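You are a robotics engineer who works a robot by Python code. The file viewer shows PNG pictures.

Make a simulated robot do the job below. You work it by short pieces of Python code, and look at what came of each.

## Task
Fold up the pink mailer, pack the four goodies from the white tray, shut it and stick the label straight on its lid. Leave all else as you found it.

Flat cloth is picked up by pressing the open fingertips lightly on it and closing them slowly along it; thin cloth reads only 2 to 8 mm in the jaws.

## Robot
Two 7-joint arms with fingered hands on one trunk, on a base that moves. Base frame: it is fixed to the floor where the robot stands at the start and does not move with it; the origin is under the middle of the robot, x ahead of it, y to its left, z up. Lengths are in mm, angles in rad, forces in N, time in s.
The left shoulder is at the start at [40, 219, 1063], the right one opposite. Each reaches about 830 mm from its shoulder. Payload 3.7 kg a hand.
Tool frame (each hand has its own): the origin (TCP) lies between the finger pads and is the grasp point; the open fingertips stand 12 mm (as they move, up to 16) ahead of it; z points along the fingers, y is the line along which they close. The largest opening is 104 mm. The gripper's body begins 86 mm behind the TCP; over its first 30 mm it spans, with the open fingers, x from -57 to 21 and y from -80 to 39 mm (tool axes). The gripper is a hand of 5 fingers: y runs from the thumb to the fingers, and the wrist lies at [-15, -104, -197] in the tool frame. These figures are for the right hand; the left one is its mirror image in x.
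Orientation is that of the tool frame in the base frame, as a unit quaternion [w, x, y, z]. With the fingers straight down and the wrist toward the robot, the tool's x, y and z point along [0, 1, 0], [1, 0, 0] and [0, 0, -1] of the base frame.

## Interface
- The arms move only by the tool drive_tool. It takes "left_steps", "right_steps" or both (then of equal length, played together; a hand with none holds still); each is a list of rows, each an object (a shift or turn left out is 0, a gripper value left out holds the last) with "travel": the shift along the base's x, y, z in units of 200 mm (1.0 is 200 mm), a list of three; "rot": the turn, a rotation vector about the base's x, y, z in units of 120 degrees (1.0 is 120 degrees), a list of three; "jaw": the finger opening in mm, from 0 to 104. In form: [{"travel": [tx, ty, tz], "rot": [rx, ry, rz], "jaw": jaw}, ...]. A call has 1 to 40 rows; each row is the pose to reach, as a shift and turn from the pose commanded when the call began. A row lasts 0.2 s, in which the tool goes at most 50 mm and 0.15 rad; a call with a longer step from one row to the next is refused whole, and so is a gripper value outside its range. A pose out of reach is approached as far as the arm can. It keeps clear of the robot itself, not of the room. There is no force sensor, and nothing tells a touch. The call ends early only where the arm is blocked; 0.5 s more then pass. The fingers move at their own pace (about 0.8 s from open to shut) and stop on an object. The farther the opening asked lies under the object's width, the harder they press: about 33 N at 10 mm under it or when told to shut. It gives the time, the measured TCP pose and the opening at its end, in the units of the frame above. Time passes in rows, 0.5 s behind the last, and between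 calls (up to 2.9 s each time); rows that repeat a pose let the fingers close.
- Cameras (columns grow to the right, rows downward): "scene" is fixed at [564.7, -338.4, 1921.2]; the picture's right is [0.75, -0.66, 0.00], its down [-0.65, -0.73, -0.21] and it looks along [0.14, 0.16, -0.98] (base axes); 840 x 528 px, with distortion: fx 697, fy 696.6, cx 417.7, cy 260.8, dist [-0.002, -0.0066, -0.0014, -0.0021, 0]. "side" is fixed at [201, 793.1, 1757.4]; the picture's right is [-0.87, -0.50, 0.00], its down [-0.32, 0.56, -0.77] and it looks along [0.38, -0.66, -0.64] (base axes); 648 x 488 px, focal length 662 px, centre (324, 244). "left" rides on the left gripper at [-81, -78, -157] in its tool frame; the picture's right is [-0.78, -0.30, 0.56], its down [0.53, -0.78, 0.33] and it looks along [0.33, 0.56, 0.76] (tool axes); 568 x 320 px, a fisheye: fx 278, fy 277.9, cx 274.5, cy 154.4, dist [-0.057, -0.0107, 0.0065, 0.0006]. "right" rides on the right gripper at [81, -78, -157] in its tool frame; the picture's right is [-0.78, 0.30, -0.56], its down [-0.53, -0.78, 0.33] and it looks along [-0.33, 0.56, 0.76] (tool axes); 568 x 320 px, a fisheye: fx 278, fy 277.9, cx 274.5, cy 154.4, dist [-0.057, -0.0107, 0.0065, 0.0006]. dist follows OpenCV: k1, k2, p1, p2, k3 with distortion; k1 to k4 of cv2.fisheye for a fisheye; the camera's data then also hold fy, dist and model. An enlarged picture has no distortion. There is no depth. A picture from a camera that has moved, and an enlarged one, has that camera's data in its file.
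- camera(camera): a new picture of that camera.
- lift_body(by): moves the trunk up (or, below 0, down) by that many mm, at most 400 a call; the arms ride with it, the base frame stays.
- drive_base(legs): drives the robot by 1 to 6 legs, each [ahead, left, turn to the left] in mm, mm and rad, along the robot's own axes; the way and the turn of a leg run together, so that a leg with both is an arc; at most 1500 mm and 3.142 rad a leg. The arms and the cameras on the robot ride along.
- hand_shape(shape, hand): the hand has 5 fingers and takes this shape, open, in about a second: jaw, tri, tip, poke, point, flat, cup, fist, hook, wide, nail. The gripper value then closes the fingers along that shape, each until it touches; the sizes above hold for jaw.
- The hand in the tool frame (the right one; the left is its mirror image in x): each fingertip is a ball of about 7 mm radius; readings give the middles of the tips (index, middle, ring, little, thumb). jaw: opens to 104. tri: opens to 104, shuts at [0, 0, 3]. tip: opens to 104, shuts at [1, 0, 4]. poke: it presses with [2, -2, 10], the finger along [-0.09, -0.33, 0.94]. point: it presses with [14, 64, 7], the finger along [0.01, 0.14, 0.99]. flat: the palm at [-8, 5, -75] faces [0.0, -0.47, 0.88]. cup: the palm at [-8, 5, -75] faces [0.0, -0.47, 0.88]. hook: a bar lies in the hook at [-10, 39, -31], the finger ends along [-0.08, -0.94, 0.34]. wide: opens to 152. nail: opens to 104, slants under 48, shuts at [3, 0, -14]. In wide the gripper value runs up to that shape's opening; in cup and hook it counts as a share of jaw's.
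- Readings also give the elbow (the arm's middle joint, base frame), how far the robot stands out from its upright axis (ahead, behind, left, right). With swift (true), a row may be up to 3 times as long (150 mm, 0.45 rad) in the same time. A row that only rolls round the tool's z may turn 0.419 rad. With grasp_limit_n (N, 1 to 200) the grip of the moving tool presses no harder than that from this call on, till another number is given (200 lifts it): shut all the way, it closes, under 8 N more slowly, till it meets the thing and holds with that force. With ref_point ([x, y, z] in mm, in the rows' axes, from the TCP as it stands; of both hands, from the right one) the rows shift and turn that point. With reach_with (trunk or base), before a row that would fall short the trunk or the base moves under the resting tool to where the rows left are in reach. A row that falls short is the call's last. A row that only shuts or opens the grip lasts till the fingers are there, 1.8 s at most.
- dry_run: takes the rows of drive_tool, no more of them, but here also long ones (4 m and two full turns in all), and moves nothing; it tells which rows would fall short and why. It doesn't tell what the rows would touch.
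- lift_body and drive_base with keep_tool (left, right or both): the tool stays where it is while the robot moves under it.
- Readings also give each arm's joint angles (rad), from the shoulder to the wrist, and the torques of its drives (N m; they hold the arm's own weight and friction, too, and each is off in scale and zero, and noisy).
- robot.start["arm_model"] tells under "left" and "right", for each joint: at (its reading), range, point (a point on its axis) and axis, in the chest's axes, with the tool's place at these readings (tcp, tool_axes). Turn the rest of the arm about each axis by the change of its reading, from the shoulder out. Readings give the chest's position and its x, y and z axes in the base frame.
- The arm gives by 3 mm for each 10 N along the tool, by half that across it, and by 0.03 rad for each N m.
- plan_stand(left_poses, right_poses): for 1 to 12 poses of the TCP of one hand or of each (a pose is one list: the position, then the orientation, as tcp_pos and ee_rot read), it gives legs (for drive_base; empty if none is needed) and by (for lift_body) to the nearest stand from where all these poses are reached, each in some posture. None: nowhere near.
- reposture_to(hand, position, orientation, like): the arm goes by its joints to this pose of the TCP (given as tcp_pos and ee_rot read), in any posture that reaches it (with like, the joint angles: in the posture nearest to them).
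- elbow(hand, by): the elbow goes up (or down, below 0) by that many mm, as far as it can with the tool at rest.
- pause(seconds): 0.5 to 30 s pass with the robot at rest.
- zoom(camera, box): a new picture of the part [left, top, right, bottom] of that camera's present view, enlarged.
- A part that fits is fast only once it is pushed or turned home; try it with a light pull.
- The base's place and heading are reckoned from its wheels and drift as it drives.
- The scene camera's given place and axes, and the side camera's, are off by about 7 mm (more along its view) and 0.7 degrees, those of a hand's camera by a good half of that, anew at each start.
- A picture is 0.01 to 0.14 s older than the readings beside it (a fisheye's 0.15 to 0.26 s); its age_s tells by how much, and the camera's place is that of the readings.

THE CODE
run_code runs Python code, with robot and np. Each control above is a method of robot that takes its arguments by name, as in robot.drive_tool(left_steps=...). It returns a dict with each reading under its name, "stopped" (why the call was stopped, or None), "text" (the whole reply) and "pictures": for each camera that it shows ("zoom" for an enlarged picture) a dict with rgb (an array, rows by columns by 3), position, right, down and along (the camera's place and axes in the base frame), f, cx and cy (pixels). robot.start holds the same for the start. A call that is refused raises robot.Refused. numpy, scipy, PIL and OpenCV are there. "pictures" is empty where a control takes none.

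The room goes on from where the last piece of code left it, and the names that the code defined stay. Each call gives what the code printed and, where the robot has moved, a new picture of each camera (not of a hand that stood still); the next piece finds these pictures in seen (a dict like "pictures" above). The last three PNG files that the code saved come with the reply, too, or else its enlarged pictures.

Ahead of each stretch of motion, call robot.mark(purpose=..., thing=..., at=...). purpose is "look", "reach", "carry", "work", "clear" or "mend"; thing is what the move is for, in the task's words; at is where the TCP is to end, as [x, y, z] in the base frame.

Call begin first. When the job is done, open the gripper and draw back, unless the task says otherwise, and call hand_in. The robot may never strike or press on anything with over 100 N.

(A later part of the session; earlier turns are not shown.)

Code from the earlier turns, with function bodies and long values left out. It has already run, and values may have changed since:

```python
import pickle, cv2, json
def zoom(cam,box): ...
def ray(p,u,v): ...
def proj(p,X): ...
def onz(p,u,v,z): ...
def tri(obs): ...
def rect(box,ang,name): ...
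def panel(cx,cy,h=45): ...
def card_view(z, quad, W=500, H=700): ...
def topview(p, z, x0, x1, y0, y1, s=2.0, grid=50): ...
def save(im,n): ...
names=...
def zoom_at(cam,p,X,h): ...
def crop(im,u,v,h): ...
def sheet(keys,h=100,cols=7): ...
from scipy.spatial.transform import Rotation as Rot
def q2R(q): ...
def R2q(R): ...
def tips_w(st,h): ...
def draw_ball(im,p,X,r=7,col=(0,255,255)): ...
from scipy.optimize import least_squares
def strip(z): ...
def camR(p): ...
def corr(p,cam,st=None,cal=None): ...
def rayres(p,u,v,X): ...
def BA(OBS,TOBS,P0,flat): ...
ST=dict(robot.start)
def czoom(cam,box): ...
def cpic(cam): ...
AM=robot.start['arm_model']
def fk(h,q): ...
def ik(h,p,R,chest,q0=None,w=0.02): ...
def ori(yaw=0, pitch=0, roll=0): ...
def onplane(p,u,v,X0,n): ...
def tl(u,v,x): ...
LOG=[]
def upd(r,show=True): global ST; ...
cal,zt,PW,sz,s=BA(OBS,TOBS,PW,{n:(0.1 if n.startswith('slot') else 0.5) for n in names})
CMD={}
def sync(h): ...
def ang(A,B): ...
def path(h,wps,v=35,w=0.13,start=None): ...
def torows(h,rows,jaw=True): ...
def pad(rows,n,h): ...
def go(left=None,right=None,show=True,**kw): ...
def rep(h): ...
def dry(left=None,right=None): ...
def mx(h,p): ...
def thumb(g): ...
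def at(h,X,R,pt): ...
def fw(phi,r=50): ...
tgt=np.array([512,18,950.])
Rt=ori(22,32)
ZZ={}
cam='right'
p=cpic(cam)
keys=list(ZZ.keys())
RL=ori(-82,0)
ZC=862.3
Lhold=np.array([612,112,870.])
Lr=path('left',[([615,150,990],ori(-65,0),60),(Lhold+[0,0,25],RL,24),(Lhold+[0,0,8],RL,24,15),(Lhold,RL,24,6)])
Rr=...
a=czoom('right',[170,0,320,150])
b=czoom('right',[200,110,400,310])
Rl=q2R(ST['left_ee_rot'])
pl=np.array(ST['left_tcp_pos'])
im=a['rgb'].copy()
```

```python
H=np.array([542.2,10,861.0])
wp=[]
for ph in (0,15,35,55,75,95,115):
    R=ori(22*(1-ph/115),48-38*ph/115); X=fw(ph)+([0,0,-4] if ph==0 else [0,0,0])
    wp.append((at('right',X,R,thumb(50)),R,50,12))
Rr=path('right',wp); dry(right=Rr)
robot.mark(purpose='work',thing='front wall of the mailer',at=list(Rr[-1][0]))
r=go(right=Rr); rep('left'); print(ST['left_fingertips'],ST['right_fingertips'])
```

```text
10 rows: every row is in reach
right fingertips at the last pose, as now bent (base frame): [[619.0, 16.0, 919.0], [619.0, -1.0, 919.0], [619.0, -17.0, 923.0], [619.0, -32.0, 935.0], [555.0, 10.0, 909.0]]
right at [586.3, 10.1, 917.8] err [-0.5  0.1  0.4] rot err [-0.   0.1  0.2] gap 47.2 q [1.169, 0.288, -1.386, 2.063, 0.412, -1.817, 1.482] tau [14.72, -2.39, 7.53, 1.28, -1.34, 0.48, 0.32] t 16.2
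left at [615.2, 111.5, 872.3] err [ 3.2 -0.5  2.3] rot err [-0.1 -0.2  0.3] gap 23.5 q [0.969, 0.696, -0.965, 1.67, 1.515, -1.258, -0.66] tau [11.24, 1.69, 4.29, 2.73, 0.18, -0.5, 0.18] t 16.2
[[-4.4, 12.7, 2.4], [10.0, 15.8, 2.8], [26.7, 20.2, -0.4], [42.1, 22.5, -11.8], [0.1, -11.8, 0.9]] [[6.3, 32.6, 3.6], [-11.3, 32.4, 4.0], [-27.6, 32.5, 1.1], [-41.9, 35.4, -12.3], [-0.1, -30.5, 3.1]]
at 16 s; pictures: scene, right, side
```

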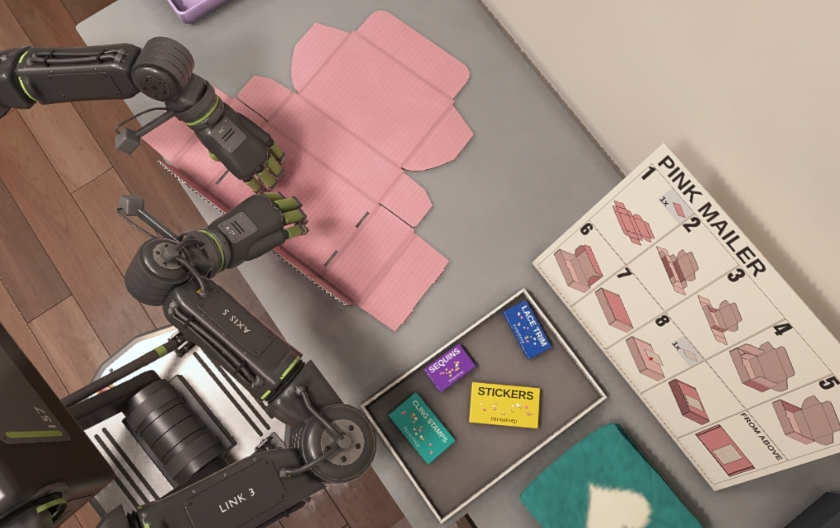

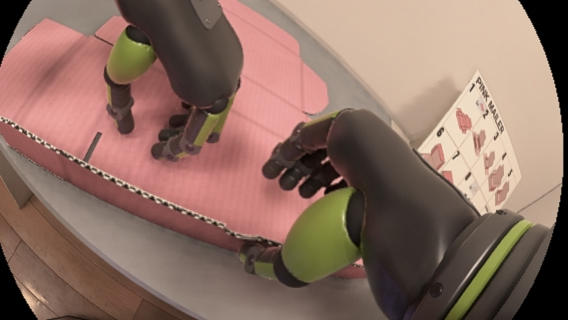

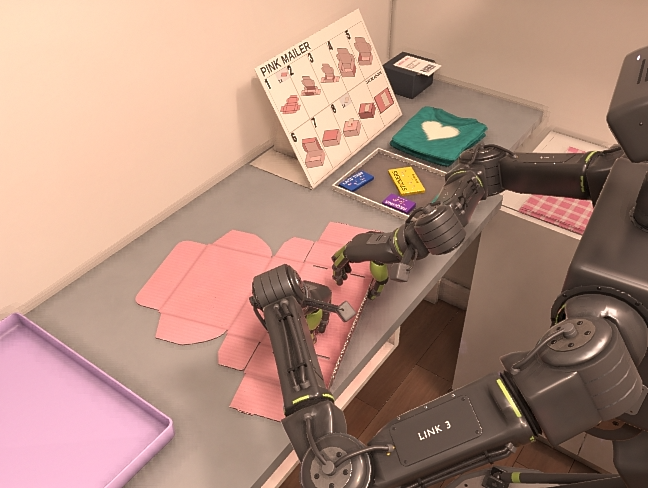

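```python
def Tm(R=np.eye(3),t=(0,0,0)):
    M=np.eye(4);M[:3,:3]=R;M[:3,3]=t;return M
def hinge(p,d,a):
    R=Rot.from_rotvec(np.array(d,float)*np.radians(a)).as_matrix(); p=np.array(p,float); return Tm(R,p-R@p)
def sym(pts): return pts+[(u,-v) for u,v in pts[::-1]]
PAN={}
def addp(n,par,hp,out,poly):
    o=np.array(list(out)+[0.]); PAN[n]=(par,np.array(list(hp)+[0.]),np.cross(o,[0,0,1.]),np.array([list(p)+[0.] for p in poly]))
PAN['base']=(None,None,None,np.array([[76,115,0],[-76,115,0],[-76,-115,0],[76,-115,0.]]))
addp('F','base',(-76,0),(-1,0),sym([(-76,113.5),(-142.4,113.5),(-142.4,11),(-135,8),(-132,2)]))
addp('B','base',(76,0),(1,0),sym([(76,113.3),(142.3,113.3),(144.5,105.5)]))
addp('lid','B',(144.5,0),(1,0),sym([(144.5,105.5),(287.7,105)]))
addp('tuck','lid',(287.7,0),(1,0),sym([(287.7,100.2),(329,100.2),(343,94),(349.8,79)]))
for s,S in((1,'L'),(-1,'R')):
    addp('eF'+S,'F',(0,s*112),(0,s),[(-79,s*112),(-79.5,s*179),(-82,s*183),(-124.3,s*183),(-137.5,s*158.3),(-141,s*112)])
    addp('eB'+S,'B',(0,s*112),(0,s),[(79,s*112),(79.5,s*179),(82,s*183),(123.5,s*183),(137.5,s*158.3),(141,s*112)])
    addp('o'+S,'base',(0,s*116),(0,s),[(-75.7,s*116),(-75.7,s*185),(75.7,s*185),(75.7,s*116)])
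    addp('s'+S,'o'+S,(0,s*185),(0,s),[(-71.5,s*185),(-71,s*193),(71,s*193),(71.5,s*185)])
    addp('i'+S,'s'+S,(0,s*193),(0,s),[(-71,s*193),(-68.4,s*257.2),(-53,s*257.2),(-51.5,s*260.5),(-27,s*260.5),(-25.5,s*257.2),(25.5,s*257.2),(27,s*260.5),(51.5,s*260.5),(53,s*257.2),(68.4,s*257.2),(71,s*193)])
    addp('d'+S,'lid',(0,s*104),(0,s),[(146,s*104),(148,s*115),(155.2,s*128),(180,s*148),(206.5,s*164),(260,s*163.6),(280.8,s*104)])
SC=0.994
BOX={k:0. for k in PAN if k!='base'}; BOX.update(x=618.2,y=35.9,z=ZC,yaw=0.4,pitch=0,roll=0)
def frames(b):
    T={'base':Tm(Rot.from_euler('ZYX',[b['yaw'],b['pitch'],b['roll']],degrees=True).as_matrix(),(b['x'],b['y'],b['z']))}
    for n,(par,hp,d,poly) in PAN.items():
        if par: T[n]=T[par]@hinge(hp*SC+[0,0,-1.2],d,b[n])
    return T
def bp(n,u,v,w=0,b=None):
    T=frames(b or BOX)[n]; return (T@np.array([u*SC,v*SC,w,1]))[:3]
def overlay(p,b=None,col=(0,0,255),only=None):
    b=b or BOX; im=p['rgb'].copy(); T=frames(b)
    def dr(n,poly):
        P=np.vstack([np.linspace(poly[i],poly[(i+1)%len(poly)],5) for i in range(len(poly))])*SC
        X=P@T[n][:3,:3].T+T[n][:3,3]
        if ((X-p['position'])@p['along']).min()<5: return
        cv2.polylines(im,[np.int32(np.clip(proj(p,X),-5000,5000)*16)],True,col,1,cv2.LINE_AA,4)
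    for n,(par,hp,d,poly) in PAN.items():
        if only is None or n in only: dr(n,poly)
    for s in(1,-1):
        for t in(1,-1): dr('base',np.array([[t*23.7,s*107.2,0],[t*54.3,s*107.2,0],[t*54.3,s*111.4,0],[t*23.7,s*111.4,0]]))
    return im
def fit(obs,free,b=None,prior=None):
    b=dict(b or BOX)
    rays=[ray(p,u,v) for p,u,v,n,pt in obs]
    def f(x):
        bb=dict(b); bb.update(zip(free,x)); T=frames(bb); r=[]
        for (o,d),(p,u,v,n,pt) in zip(rays,obs):
            X=(T[n]@np.array([pt[0]*SC,pt[1]*SC,pt[2] if len(pt)>2 else 0,1]))[:3]; r+=list(np.cross(d,X-o))
        return np.array(r+list(0.01*(x-np.array([b[k] for k in free]))))
    s=least_squares(f,np.array([b[k] for k in free],float),loss='soft_l1')
    b.update(zip(free,s.x)); print({k:round(b[k],1) for k in free},'res',np.linalg.norm(s.fun[:3*len(obs)].reshape(-1,3),axis=1))
    return b
sc=cpic('scene')
BOX=fit([(sc,448,259,'iR',(68.4,-257.2)),(sc,397,331,'iR',(-68.4,-257.2)),(sc,474,135,'dR',(260,-163.6)),(sc,316,23,'dL',(260,163.6)),(sc,254,75,'eBL',(123.5,183))],['x','y','yaw'])
BOX['F']=85
z1=czoom('scene',[130,90,470,345]); z2=czoom('side',[200,210,440,430])
save(overlay(z1),'a.png'); save(overlay(z2),'b.png')
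zl=cpic('left'); save(cv2.resize(overlay(zl),None,fx=2,fy=2),'c.png')
```

```text
{'x': np.float64(644.0), 'y': np.float64(44.8), 'yaw': np.float64(11.2)} res [3.1 2.3 1.8 0.2 1.9]
at 16 s; pictures: a.png, b.png, c.png
```

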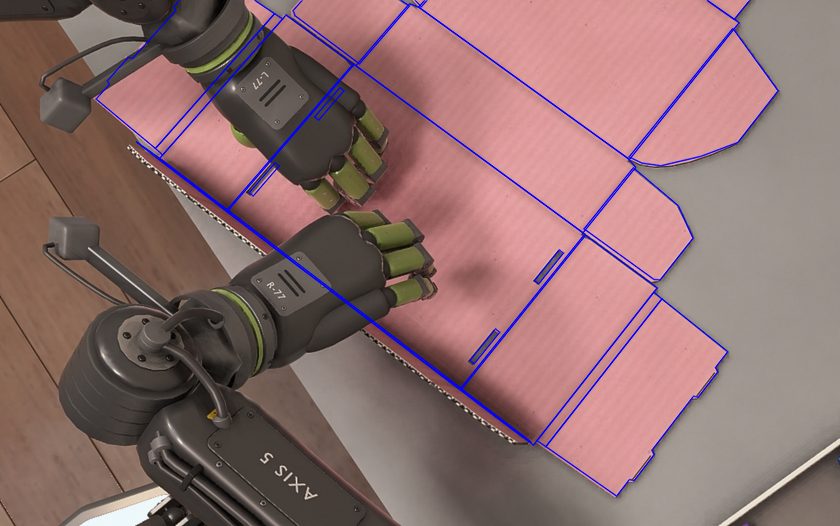

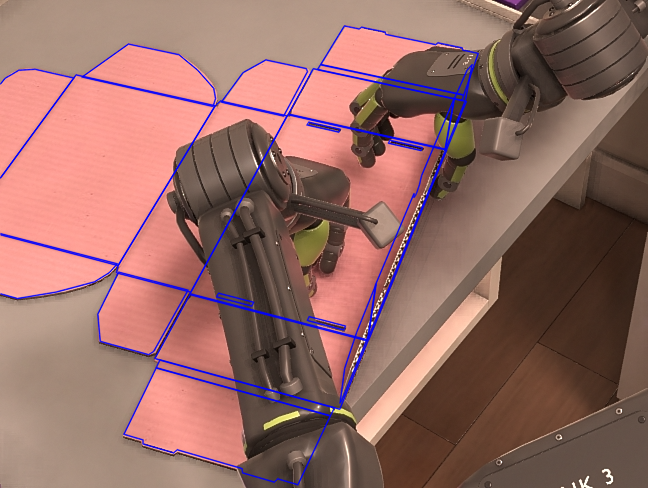

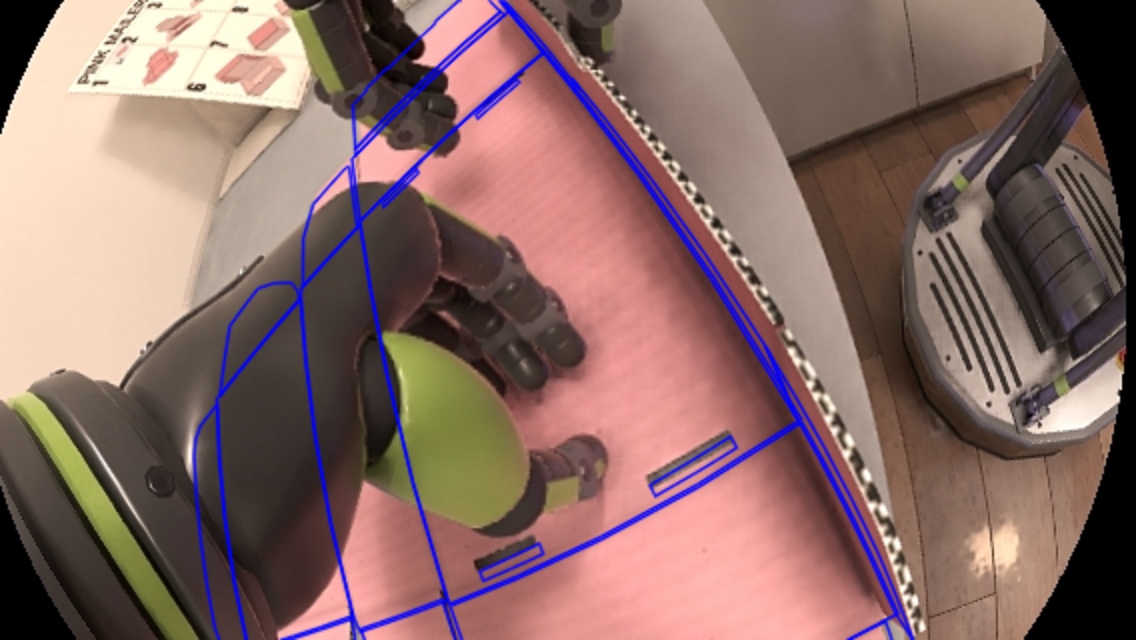

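```python
def bw(u,v,h,b=None):
    b=b or BOX; a=np.radians(b['yaw']); return np.array([b['x']+u*np.cos(a)-v*np.sin(a),b['y']+u*np.sin(a)+v*np.cos(a),ZC+h])
def wb(X,b=None):
    b=b or BOX; a=np.radians(b['yaw']); d=np.atleast_2d(X)-[b['x'],b['y'],ZC]; return np.squeeze(np.stack([d[:,0]*np.cos(a)+d[:,1]*np.sin(a),-d[:,0]*np.sin(a)+d[:,1]*np.cos(a),d[:,2]],1))
def bo(yaw=0,pitch=0,roll=0): return ori(yaw+BOX['yaw'],pitch,roll)
def fwb(phi,v,r=50,off=8.5):
    a=np.radians(phi); return bw(-75.6-r*np.cos(a)-off*np.sin(a),v,-1.2+r*np.sin(a)-off*np.cos(a))
R=bo(0,28)
Rr=path('right',[(at('right',fwb(58,-25),R,thumb(50)),R,56,10),(at('right',fwb(42,-52),R,thumb(50)),R,60,12)])
robot.mark(purpose='mend',thing='hold on the mailer',at=list(bw(-2,52,5)))
RL=bo(-90,0.7)
Lr=[tuple(CMD['left'])]*3+path('left',[(CMD['left'][0]+[0,0,14],None,24,10),(bw(-2,52,24),RL,80,12),(bw(-2,52,12),RL,80,8),(bw(-2,52,4.5),RL,80,5)])
r=go(left=Lr,right=Rr); print(ST['left_fingertips'])
z1=czoom('scene',[130,90,470,345]); z2=czoom('side',[200,210,440,430])
save(overlay(z1),'a.png'); save(overlay(z2),'b.png')
```

```text
left at [633.8, 95.4, 875.2] err [ 1.8 -0.   8.4] rot err [ 0.  -0.4  0.4] gap 79.9 q [0.983, 0.637, -0.972, 1.613, 1.468, -1.23, -0.611] tau [10.76, 0.13, 2.77, 1.27, -0.52, -0.16, 0.14] t 19.5
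right at [565.9, -23.4, 907.1] err [1.2 0.5 2.1] rot err [ 0.1 -0.1 -0.1] gap 59.0 q [1.108, 0.531, -1.642, 2.32, -0.066, -1.609, 1.536] tau [11.84, -1.3, 5.81, 2.49, -1.16, 0.1, 0.12] t 19.5
[[-6.0, 45.9, 4.2], [11.5, 46.0, 4.9], [27.2, 47.7, 0.1], [41.9, 46.7, -13.0], [-0.3, -48.7, 4.0]]
at 19 s; pictures: scene, right, left, side, a.png, b.png
```

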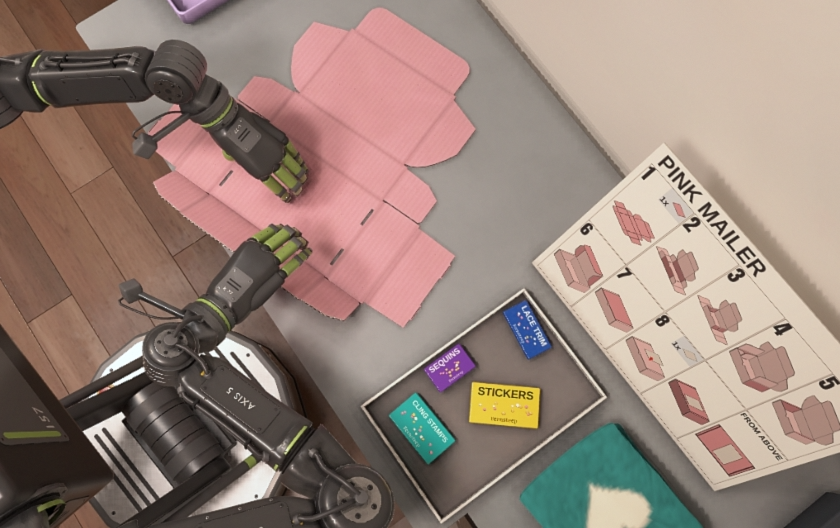

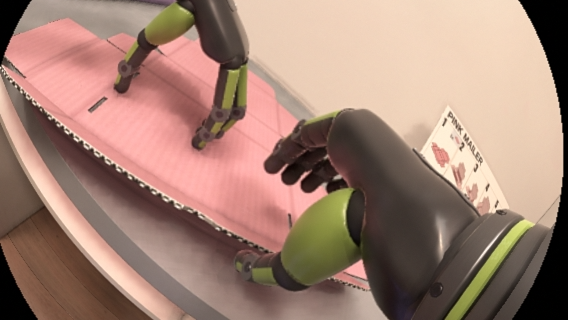

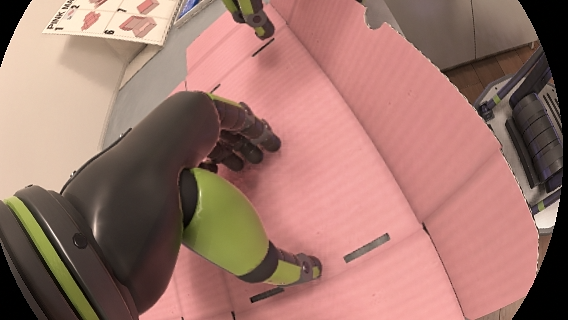

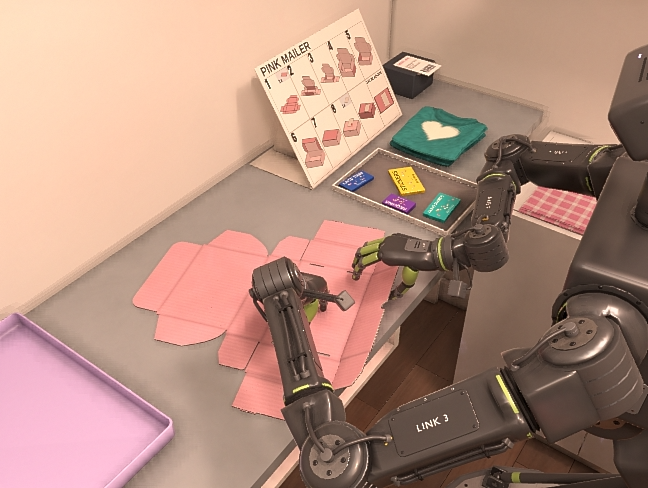

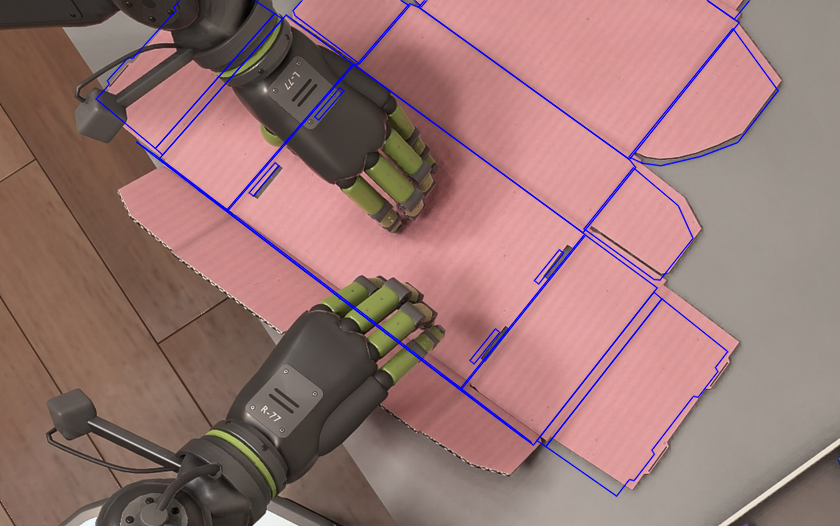

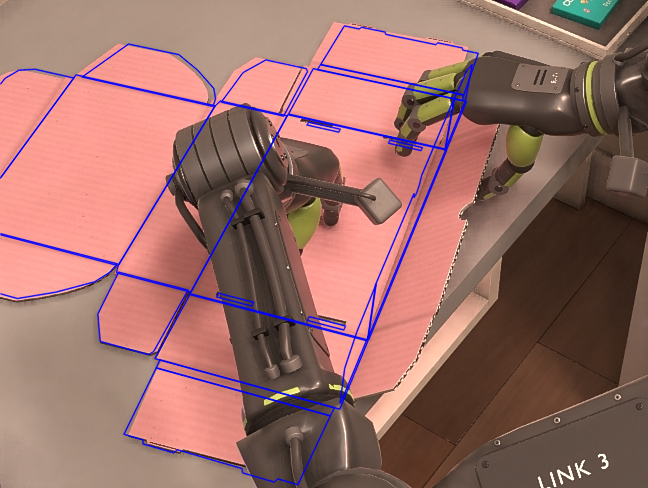

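```python
BOX=fit([(z1,738,342,'iR',(68.4,-257.2)),(z1,633,489,'iR',(-68.4,-257.2)),(z1,782,83,'dR',(260,-163.6)),(z1,702,229,'eBR',(123.5,-183)),(z1,266,182,'base',(-39,109.3)),(z1,556,262,'base',(39,-109.3)),(z1,494,345,'base',(-39,-109.3)),
(z1,118,191,'eFL',(-124.3,183)),(z1,512,473,'eFR',(-124.3,-183)),(z2,462,214,'F',(-132,0))],['x','y','yaw','F'])
print(wb(tips_w(ST,'right')),wb(tips_w(ST,'left')))
zl=cpic('left'); save(cv2.resize(overlay(zl),None,fx=2,fy=2),'c.png')
zr=czoom('right',[180,180,340,320]); save(overlay(zr),'b.png')
```

```text
{'x': np.float64(647.6), 'y': np.float64(41.1), 'yaw': np.float64(12.9), 'F': np.float64(38.9)} res [0.1 1.  2.6 2.  2.3 0.7 1.2 1.3 1.6 1.5]
[[ -59.5  -40.2   58.6]
 [ -59.9  -56.7   59. ]
 [ -62.3  -73.1   62. ]
 [ -65.9  -88.3   74.7]
 [-126.1  -43.7   24. ]] [[ -8.3  10.2   9.2]
 [  9.2   9.7   8.7]
 [ 24.8   7.8  13.6]
 [ 39.5   8.6  26.8]
 [ -0.5 104.7   8.3]]
at 19 s; pictures: c.png, b.png
```

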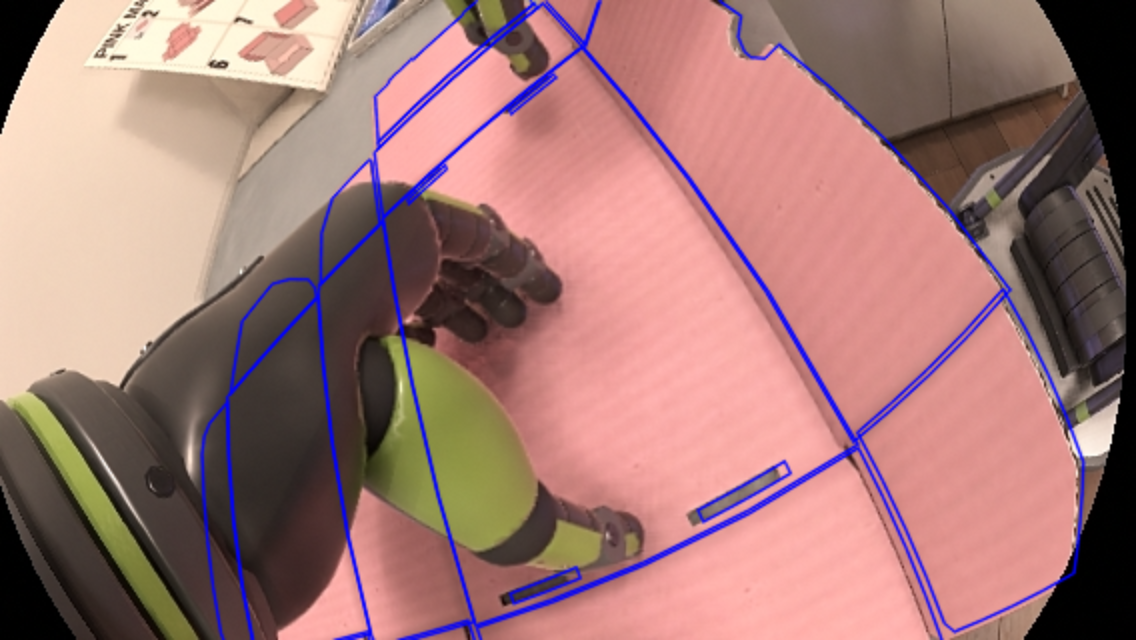

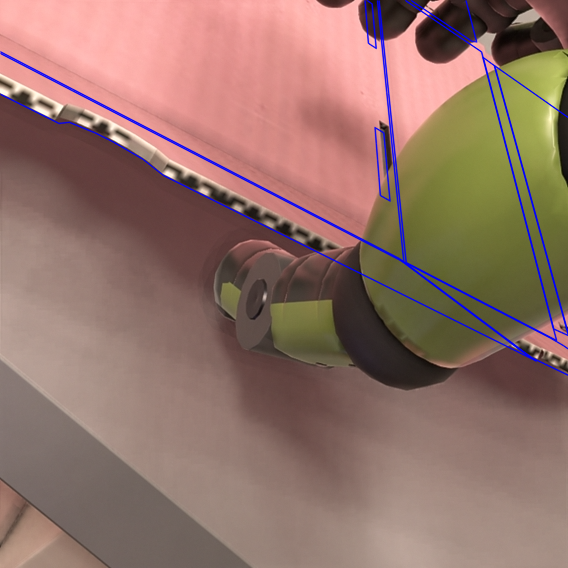

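```python
wp=[]
for ph in (55,75,95,112,127):
    R=bo(0,28-18*(ph-40)/87); wp.append((at('right',fwb(ph,-50),R,thumb(60)),R,60,12))
Rr=path('right',wp); dry(right=Rr)
robot.mark(purpose='work',thing='front wall of the mailer',at=list(Rr[-1][0]))
r=go(right=Rr); rep('left'); print(wb(tips_w(ST,'right')))
BOX['F']=127
z1=czoom('scene',[130,90,470,345]); save(overlay(z1),'a.png')
zl=cpic('left'); save(cv2.resize(overlay(zl),None,fx=2,fy=2),'c.png')
```

```text
8 rows: every row is in reach
right fingertips at the last pose, as now bent (base frame): [[678.0, 3.0, 917.0], [682.0, -14.0, 917.0], [685.0, -29.0, 921.0], [689.0, -45.0, 933.0], [607.0, -20.0, 905.0]]
right at [641.6, -12.7, 916.1] err [-1.3 -1.4  1.6] rot err [0.2 0.1 0.2] gap 58.9 q [1.286, 0.471, -1.454, 1.96, 0.555, -1.381, 1.278] tau [16.16, -1.98, 7.8, 0.58, -1.4, 0.93, 0.24] t 21.6
left at [634.0, 94.6, 875.3] err [ 2.  -0.8  8.5] rot err [ 0.3 -0.6  0.4] gap 80.7 q [1.002, 0.644, -0.995, 1.613, 1.477, -1.222, -0.609] tau [9.94, -0.49, 2.24, 2.35, 0.28, -0.19, 0.28] t 21.6
[[ 19.  -45.4  56.2]
 [ 19.4 -61.9  56.5]
 [ 18.6 -78.4  59.9]
 [ 19.7 -93.7  72.8]
 [-55.1 -52.6  44. ]]
at 22 s; pictures: scene, right, side, a.png, c.png
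```

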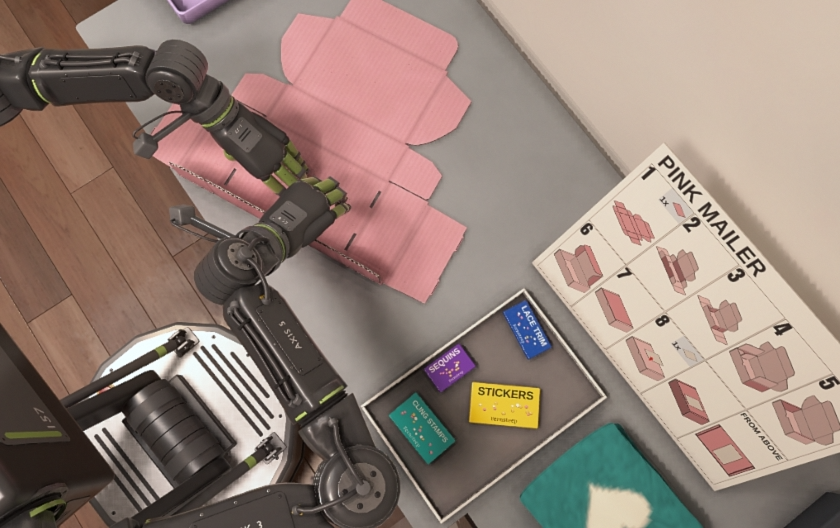

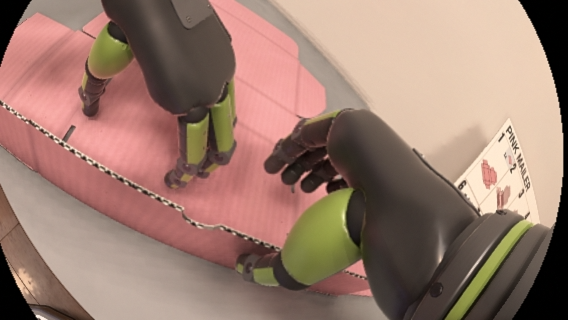

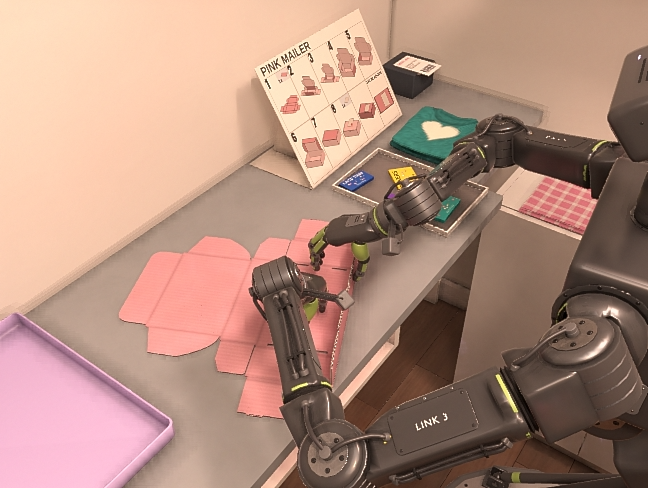

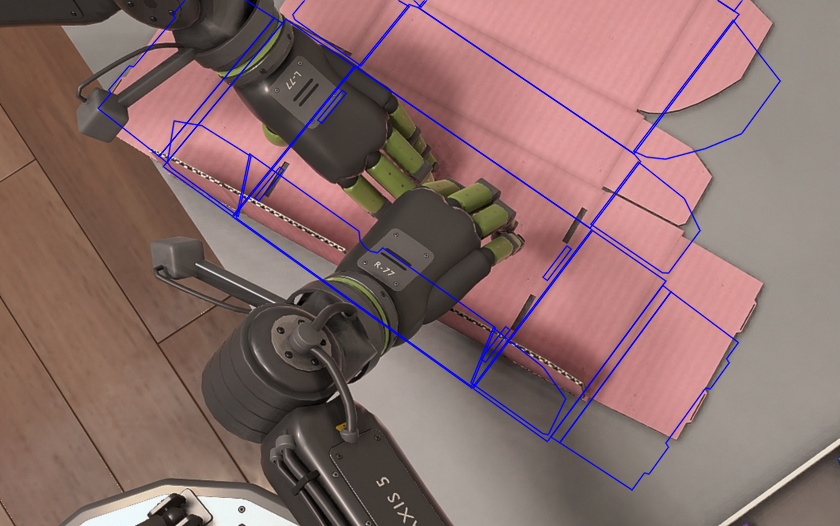

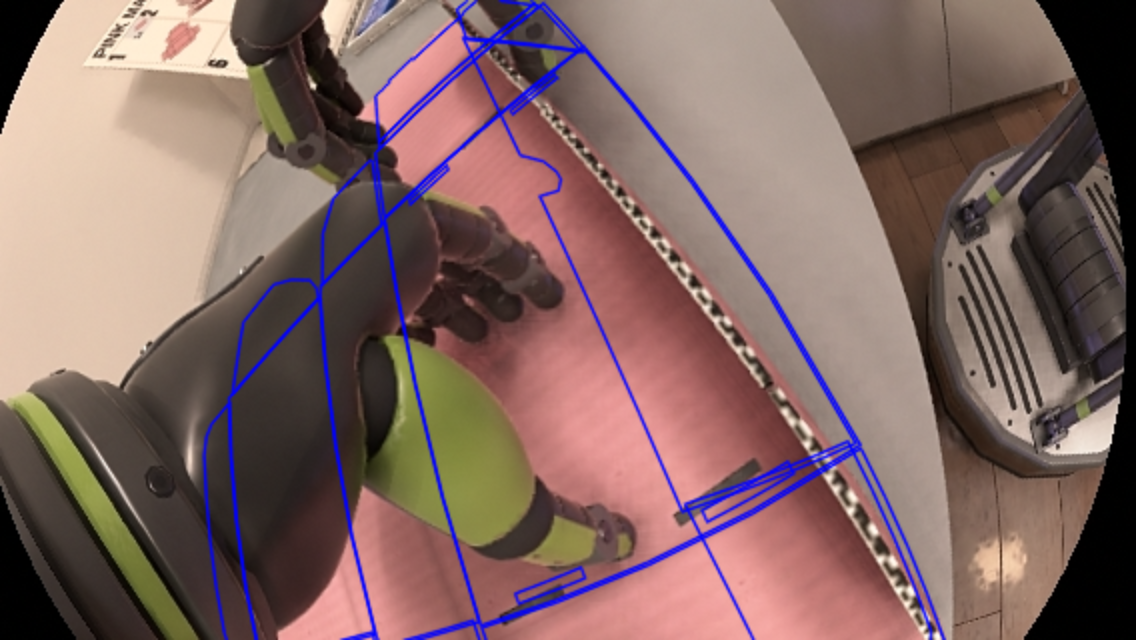

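```python
BOX['F']=100
BOX=fit([(z1,762,285,'iR',(68.4,-257.2)),(z1,677,438,'iR',(-68.4,-257.2)),(z1,773,24,'dR',(260,-163.6)),(z1,712,177,'eBR',(123.5,-183)),(z1,575,225,'base',(39,-109.3)),(z1,585,386,'eFR',(-124.3,-183)),(z1,152,152,'eFL',(-124.3,183))],['x','y','yaw','F'])
z1b=czoom('scene',[130,90,470,345]); save(overlay(z1b),'a.png')
def jac(h,st):
    q=np.array(st[h+'_joint angles']); m=AM[h]; R=np.eye(3); t=np.zeros(3); A=[];Pn=[]
    for i in range(7):
        p=np.array(m['point'][i]); Ri=Rot.from_rotvec(np.array(m['axis'][i])*(q[i]-m['at'][i])).as_matrix()
        Pn.append(R@p+t); A.append(R@np.array(m['axis'][i])); t=R@(p-Ri@p)+t; R=R@Ri
    return np.array(A),np.array(Pn)/1000,(R@np.array(m['tcp'])+t)/1000,R@np.array(m['tool_axes']).T
np.set_printoptions(precision=2)
for h in('right','left'):
  for st in [dict(robot.start)]+LOG:
    A,Pn,p,R=jac(h,st); com=p+R@mx(h,[-0.012,-0.06,-0.135]); g=np.array([0,0,1.3*9.81])
    tg=np.array([A[i]@np.cross(com-Pn[i],g) for i in range(7)])
    print(h,st['t'],np.array(st[h+'_joint torques'])[4:],tg[4:],'Jx',np.array([np.cross(A[i],p-Pn[i])[0] for i in (4,5,6)]),'Jz',np.array([np.cross(A[i],p-Pn[i])[2] for i in (4,5,6)]))
np.set_printoptions(precision=1)
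```

```text
{'x': np.float64(666.3), 'y': np.float64(46.1), 'yaw': np.float64(19.6), 'F': np.float64(91.3)} res [2.  0.8 0.9 0.6 0.4 1.4 0.9]
right 0.0 [-0.65 -0.42  0.12] [-0.47 -0.31  0.02] Jx [-0.17 -0.09  0.01] Jz [-0.08 -0.06  0.01]
right 2.0 [-0.58 -0.34  0.15] [-0.46 -0.31  0.02] Jx [-0.17 -0.09  0.01] Jz [-0.08 -0.06  0.01]
right 3.6 [-0.58 -0.28  0.05] [-0.47 -0.31  0.02] Jx [-0.17 -0.09  0.01] Jz [-0.08 -0.06  0.01]
right 10.0 [-1.01 -0.3   0.07] [-0.88 -0.19  0.04] Jx [-0.08 -0.12 -0.01] Jz [-0.19 -0.04  0.01]
right 13.6 [-1.07 -0.18  0.12] [-0.95 -0.2   0.04] Jx [-0.03 -0.1  -0.01] Jz [-0.21 -0.04  0.01]
right 16.2 [-1.34  0.48  0.32] [-0.67  0.09  0.03] Jx [-0.17  0.    0.01] Jz [-0.13  0.02  0.01]
right 19.5 [-1.16  0.1   0.12] [-0.87  0.05  0.03] Jx [-0.12 -0.05 -0.  ] Jz [-0.19  0.01  0.01]
right 21.6 [-1.4   0.93  0.24] [-0.64  0.23  0.03] Jx [-0.18 -0.01  0.  ] Jz [-0.12  0.05  0.01]
left 0.0 [-0.53  0.34  0.3 ] [-0.4   0.39  0.02] Jx [-0.15  0.12  0.01] Jz [-0.07  0.08  0.01]
left 2.0 [-0.46  0.29  0.3 ] [-0.4   0.39  0.02] Jx [-0.15  0.12  0.01] Jz [-0.07  0.08  0.01]
left 3.6 [-0.49  0.28  0.24] [-0.4   0.39  0.02] Jx [-0.15  0.12  0.01] Jz [-0.07  0.08  0.01]
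left 10.0 [-0.52  0.34  0.27] [-0.4   0.39  0.02] Jx [-0.15  0.12  0.01] Jz [-0.07  0.08  0.01]
left 13.6 [-0.08  0.01  0.23] [0.36 0.43 0.02] Jx [-0.16  0.16 -0.03] Jz [0.07 0.08 0.01]
left 16.2 [ 0.18 -0.5   0.18] [0.36 0.44 0.02] Jx [-0.16  0.16 -0.03] Jz [0.07 0.08 0.01]
left 19.5 [-0.52 -0.16  0.14] [0.34 0.46 0.02] Jx [-0.16  0.16 -0.03] Jz [0.07 0.08 0.01]
left 21.6 [ 0.28 -0.19  0.28] [0.33 0.46 0.02] Jx [-0.16  0.16 -0.03] Jz [0.07 0.08 0.01]
at 22 s; pictures: a.png
```

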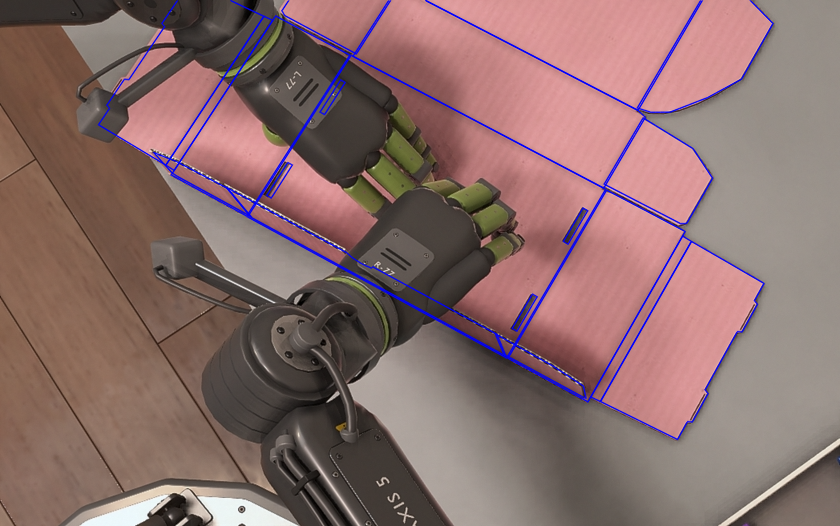

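```python
print(wb(tips_w(ST,'left'))); print(wb(tips_w(ST,'right'))); print(wb(ST['left_tcp_pos']),wb(ST['right_tcp_pos']))
for st in LOG[-4:]: print(st['t'],st['chest position'],st['left_joint torques'],st['left_joint angles'],st['left_tcp_pos'])
A,Pn,p,R=jac('left',ST); print(np.array([np.cross(A[i],p-Pn[i]) for i in range(7)]).round(2).tolist())
a=czoom('right',[60,60,240,210]); save(a['rgb'],'a.png')
```

```text
[[-25.9  14.8   8.7]
 [-10.5   8.4   9.2]
 [  6.1   5.5  13.6]
 [ 20.7   4.6  26.9]
 [ -5.5 101.9   9.5]]
[[ -5.7 -45.8  56.2]
 [ -7.3 -62.2  56.5]
 [-10.  -78.5  59.9]
 [-10.7 -93.9  72.8]
 [-80.2 -44.2  44. ]]
[-14.2  56.5  13. ] [-43.  -47.1  53.8]
13.6 [142.0, 0.1, 1152.9] [11.81, 0.97, 4.23, 2.42, -0.08, 0.01, 0.23] [0.965, 0.698, -0.965, 1.67, 1.517, -1.258, -0.663] [614.5, 111.4, 873.4]
16.2 [142.4, -0.4, 1151.4] [11.24, 1.69, 4.29, 2.73, 0.18, -0.5, 0.18] [0.969, 0.696, -0.965, 1.67, 1.515, -1.258, -0.66] [615.2, 111.5, 872.3]
19.5 [141.1, -0.5, 1154.6] [10.76, 0.13, 2.77, 1.27, -0.52, -0.16, 0.14] [0.983, 0.637, -0.972, 1.613, 1.468, -1.23, -0.611] [633.8, 95.4, 875.2]
21.6 [141.9, -0.2, 1152.8] [9.94, -0.49, 2.24, 2.35, 0.28, -0.19, 0.28] [1.002, 0.644, -0.995, 1.613, 1.477, -1.222, -0.609] [634.0, 94.6, 875.3]
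[[0.28, 0.0, 0.45], [0.1, 0.53, -0.07], [0.22, 0.01, 0.35], [-0.2, -0.22, 0.15], [-0.16, -0.14, 0.07], [0.16, -0.14, 0.08], [-0.03, -0.02, 0.01]]
at 22 s; pictures: a.png
```

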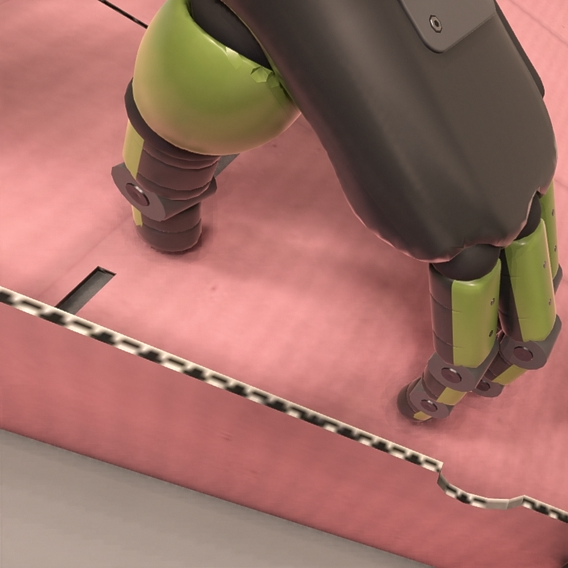

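```python
tw=tips_w(ST,'left'); ax=tw[4]-tw[1]; ax/=np.linalg.norm(ax)
dR=Rot.from_rotvec(ax*np.radians(12)).as_matrix()
err=np.array(ST['left_tcp_pos'])-CMD['left'][0]
piv=tw[1]-err
pL=piv+dR@(CMD['left'][0]-piv)+[0,0,-7]; RL=dR@CMD['left'][1]
print(wb(pL+RL@[0,0,-50]),wb(pL))
robot.mark(purpose='work',thing='hold on the mailer',at=list(pL))
r=go(left=path('left',[(pL,RL,None,3)])); print(ST['left_fingertips'],ST['chest position']); print(wb(tips_w(ST,'left')))
```

```text
[-4.4 58.  47.6] [-14.9  57.9  -1.3]
left at [636.4, 94.1, 876.2] err [ 3.5 -1.6 15.2] rot err [ 0.3 -1.1  0. ] gap 79.5 q [1.031, 0.567, -0.972, 1.398, 1.642, -1.34, -0.675] tau [3.76, 0.97, -1.39, 1.21, -1.03, -0.94, 0.16] t 22.5
[[-5.6, 45.1, 4.5], [10.7, 44.0, 2.3], [27.2, 47.7, 0.1], [41.9, 46.7, -13.0], [1.9, -48.6, 2.6]] [139.0, -1.3, 1152.6]
[[-24.7  11.4  11.9]
 [ -8.3  10.1  10.9]
 [  7.6   4.1  10.1]
 [ 24.5   3.   20.2]
 [ -3.8 103.    9.6]]
at 22 s; pictures: scene, left, side
```

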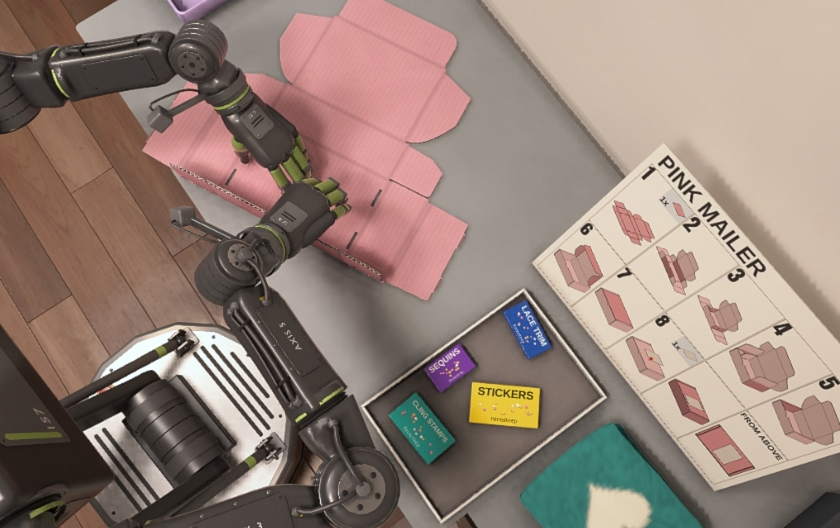

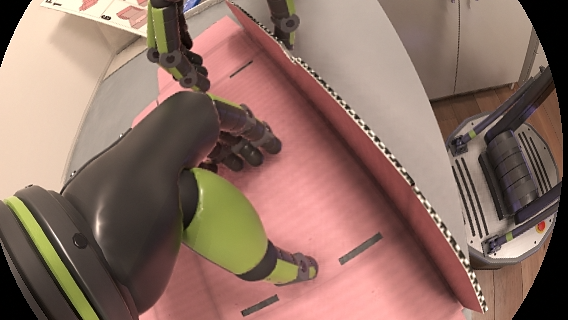

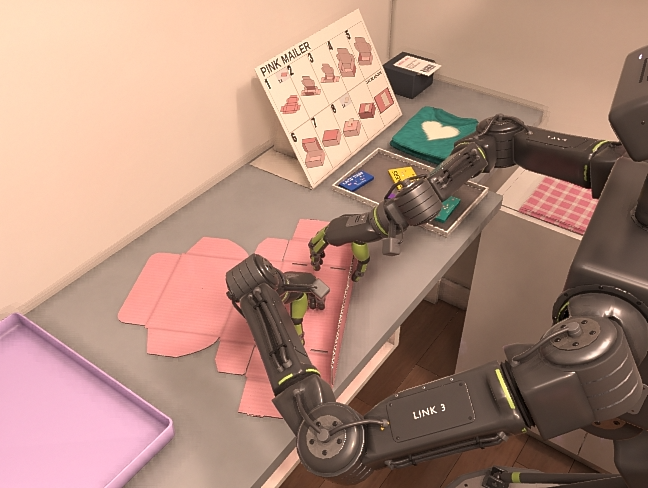

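```python
BOX['x']+=0.8; BOX['y']+=0.2; BOX['yaw']+=0.3
wp=[]
for ph,rr,v in ((102,50,-49),(115,54,-53),(129,55,-55)):
    R=bo(-3,10); wp.append((at('right',fwb(ph,v,rr),R,thumb(60)),R,60,10))
Rr=path('right',wp)
robot.mark(purpose='work',thing='front wall of the mailer',at=list(Rr[-1][0]))
r=go(right=Rr); rep('left'); print(wb(tips_w(ST,'right')))
BOX['F']=127
z1=czoom('scene',[130,90,470,345]); save(overlay(z1),'a.png')
zl=cpic('left'); save(cv2.resize(overlay(zl),None,fx=2,fy=2),'c.png')
```

```text
right at [674.7, -10.7, 918.1] err [-0.9  0.4  0.5] rot err [-0.   0.3 -0.1] gap 58.4 q [1.311, 0.464, -1.45, 1.829, 0.618, -1.243, 1.152] tau [17.05, -0.45, 7.99, -0.11, -1.35, 0.38, -0.02] t 23.8
left at [636.2, 94.2, 876.0] err [ 3.3 -1.5 15. ] rot err [ 0.4 -1.1  0.2] gap 75.7 q [1.03, 0.567, -0.972, 1.401, 1.637, -1.335, -0.672] tau [4.52, 1.04, -0.97, 1.06, -0.87, -0.99, 0.04] t 23.8
[[  24.9  -52.6   58. ]
 [  24.3  -69.1   58.4]
 [  22.5  -85.5   61.9]
 [  22.9 -100.9   74.8]
 [ -48.3  -53.3   46.6]]
at 24 s; pictures: scene, right, left, side, a.png, c.png
```

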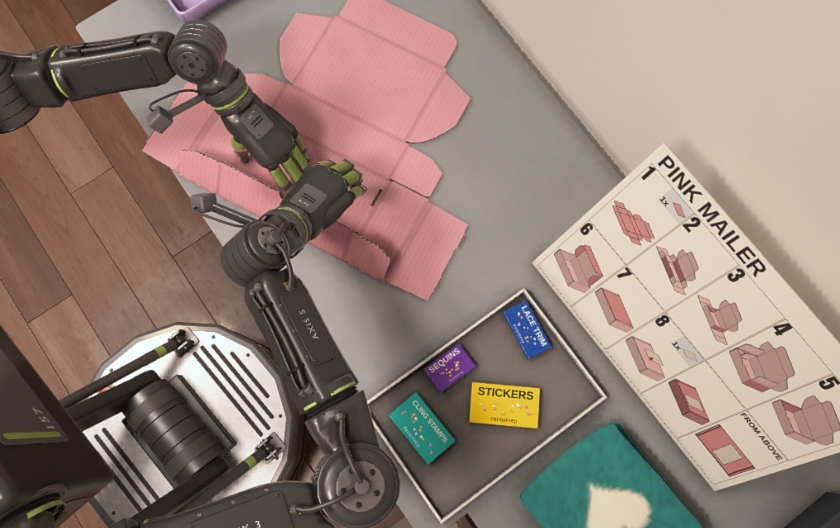

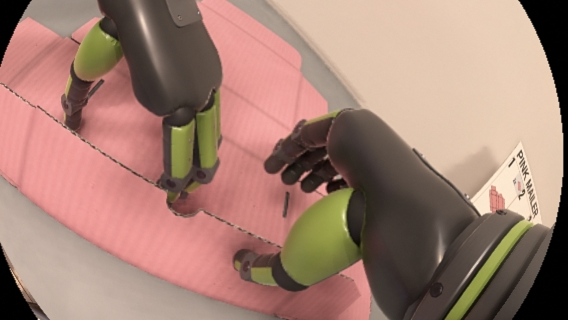

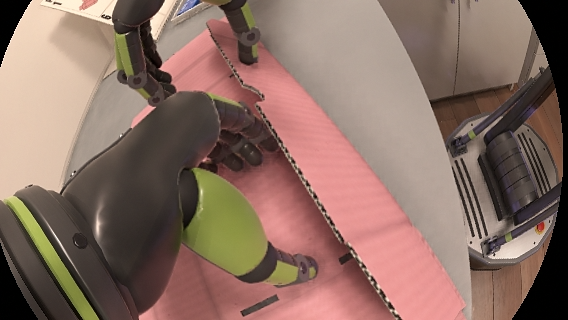

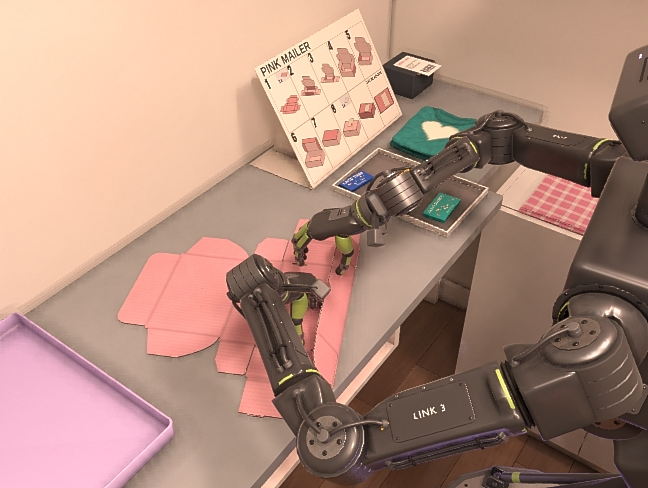

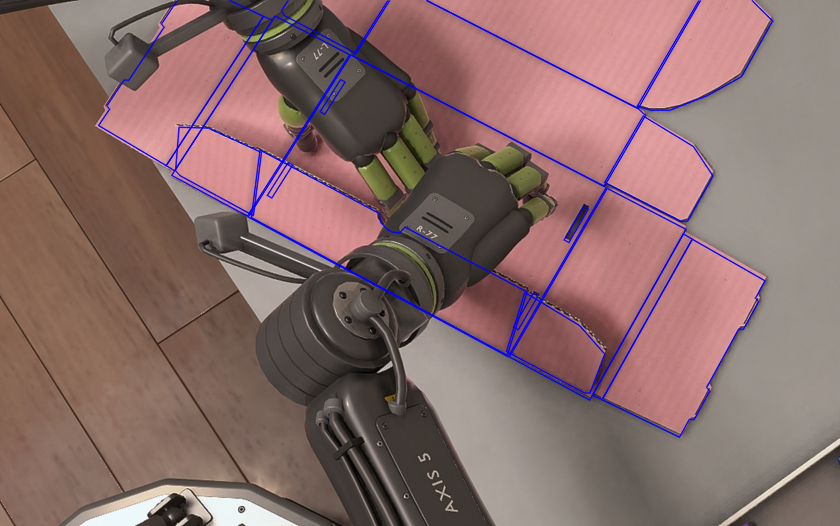

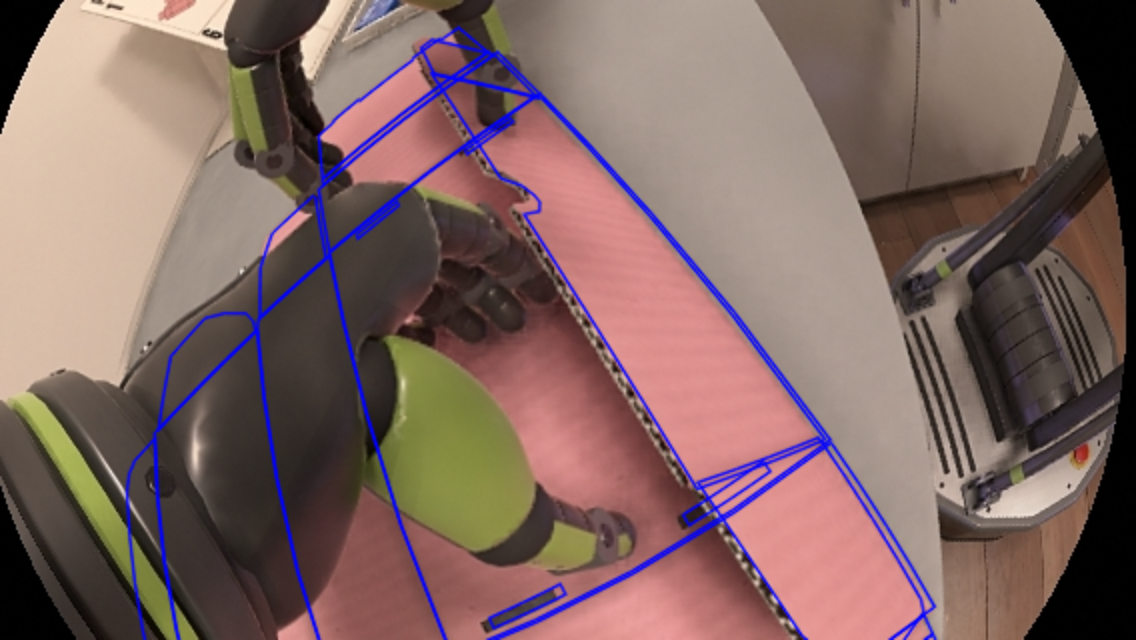

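```python
R=bo(0,8)
Rr=path('right',[(bw(-45,-53,56),R,60,14),(bw(-78,-50,48),R,60,14)])
robot.mark(purpose='reach',thing='front wall of the mailer',at=list(Rr[-1][0]))
r=go(right=Rr); print(wb(tips_w(ST,'right')))
BOX['F']=85
z1=czoom('scene',[130,90,470,345]); save(overlay(z1),'a.png')
zl=cpic('left'); save(cv2.resize(overlay(zl),None,fx=2,fy=2),'c.png')
```

```text
right at [611.0, -27.3, 910.1] err [ 0.3 -0.1 -0.2] rot err [-0.2  0.1  0. ] gap 59.3 q [1.293, 0.569, -1.475, 2.073, 0.616, -1.318, 1.208] tau [14.44, -1.18, 7.22, 1.15, -0.7, 0.3, 0.05] t 25.5
[[ -40.9  -44.5   48.8]
 [ -40.5  -61.    49.2]
 [ -41.3  -77.5   52.8]
 [ -39.7  -92.8   65.7]
 [-115.5  -50.4   39.9]]
at 25 s; pictures: scene, right, side, a.png, c.png
```

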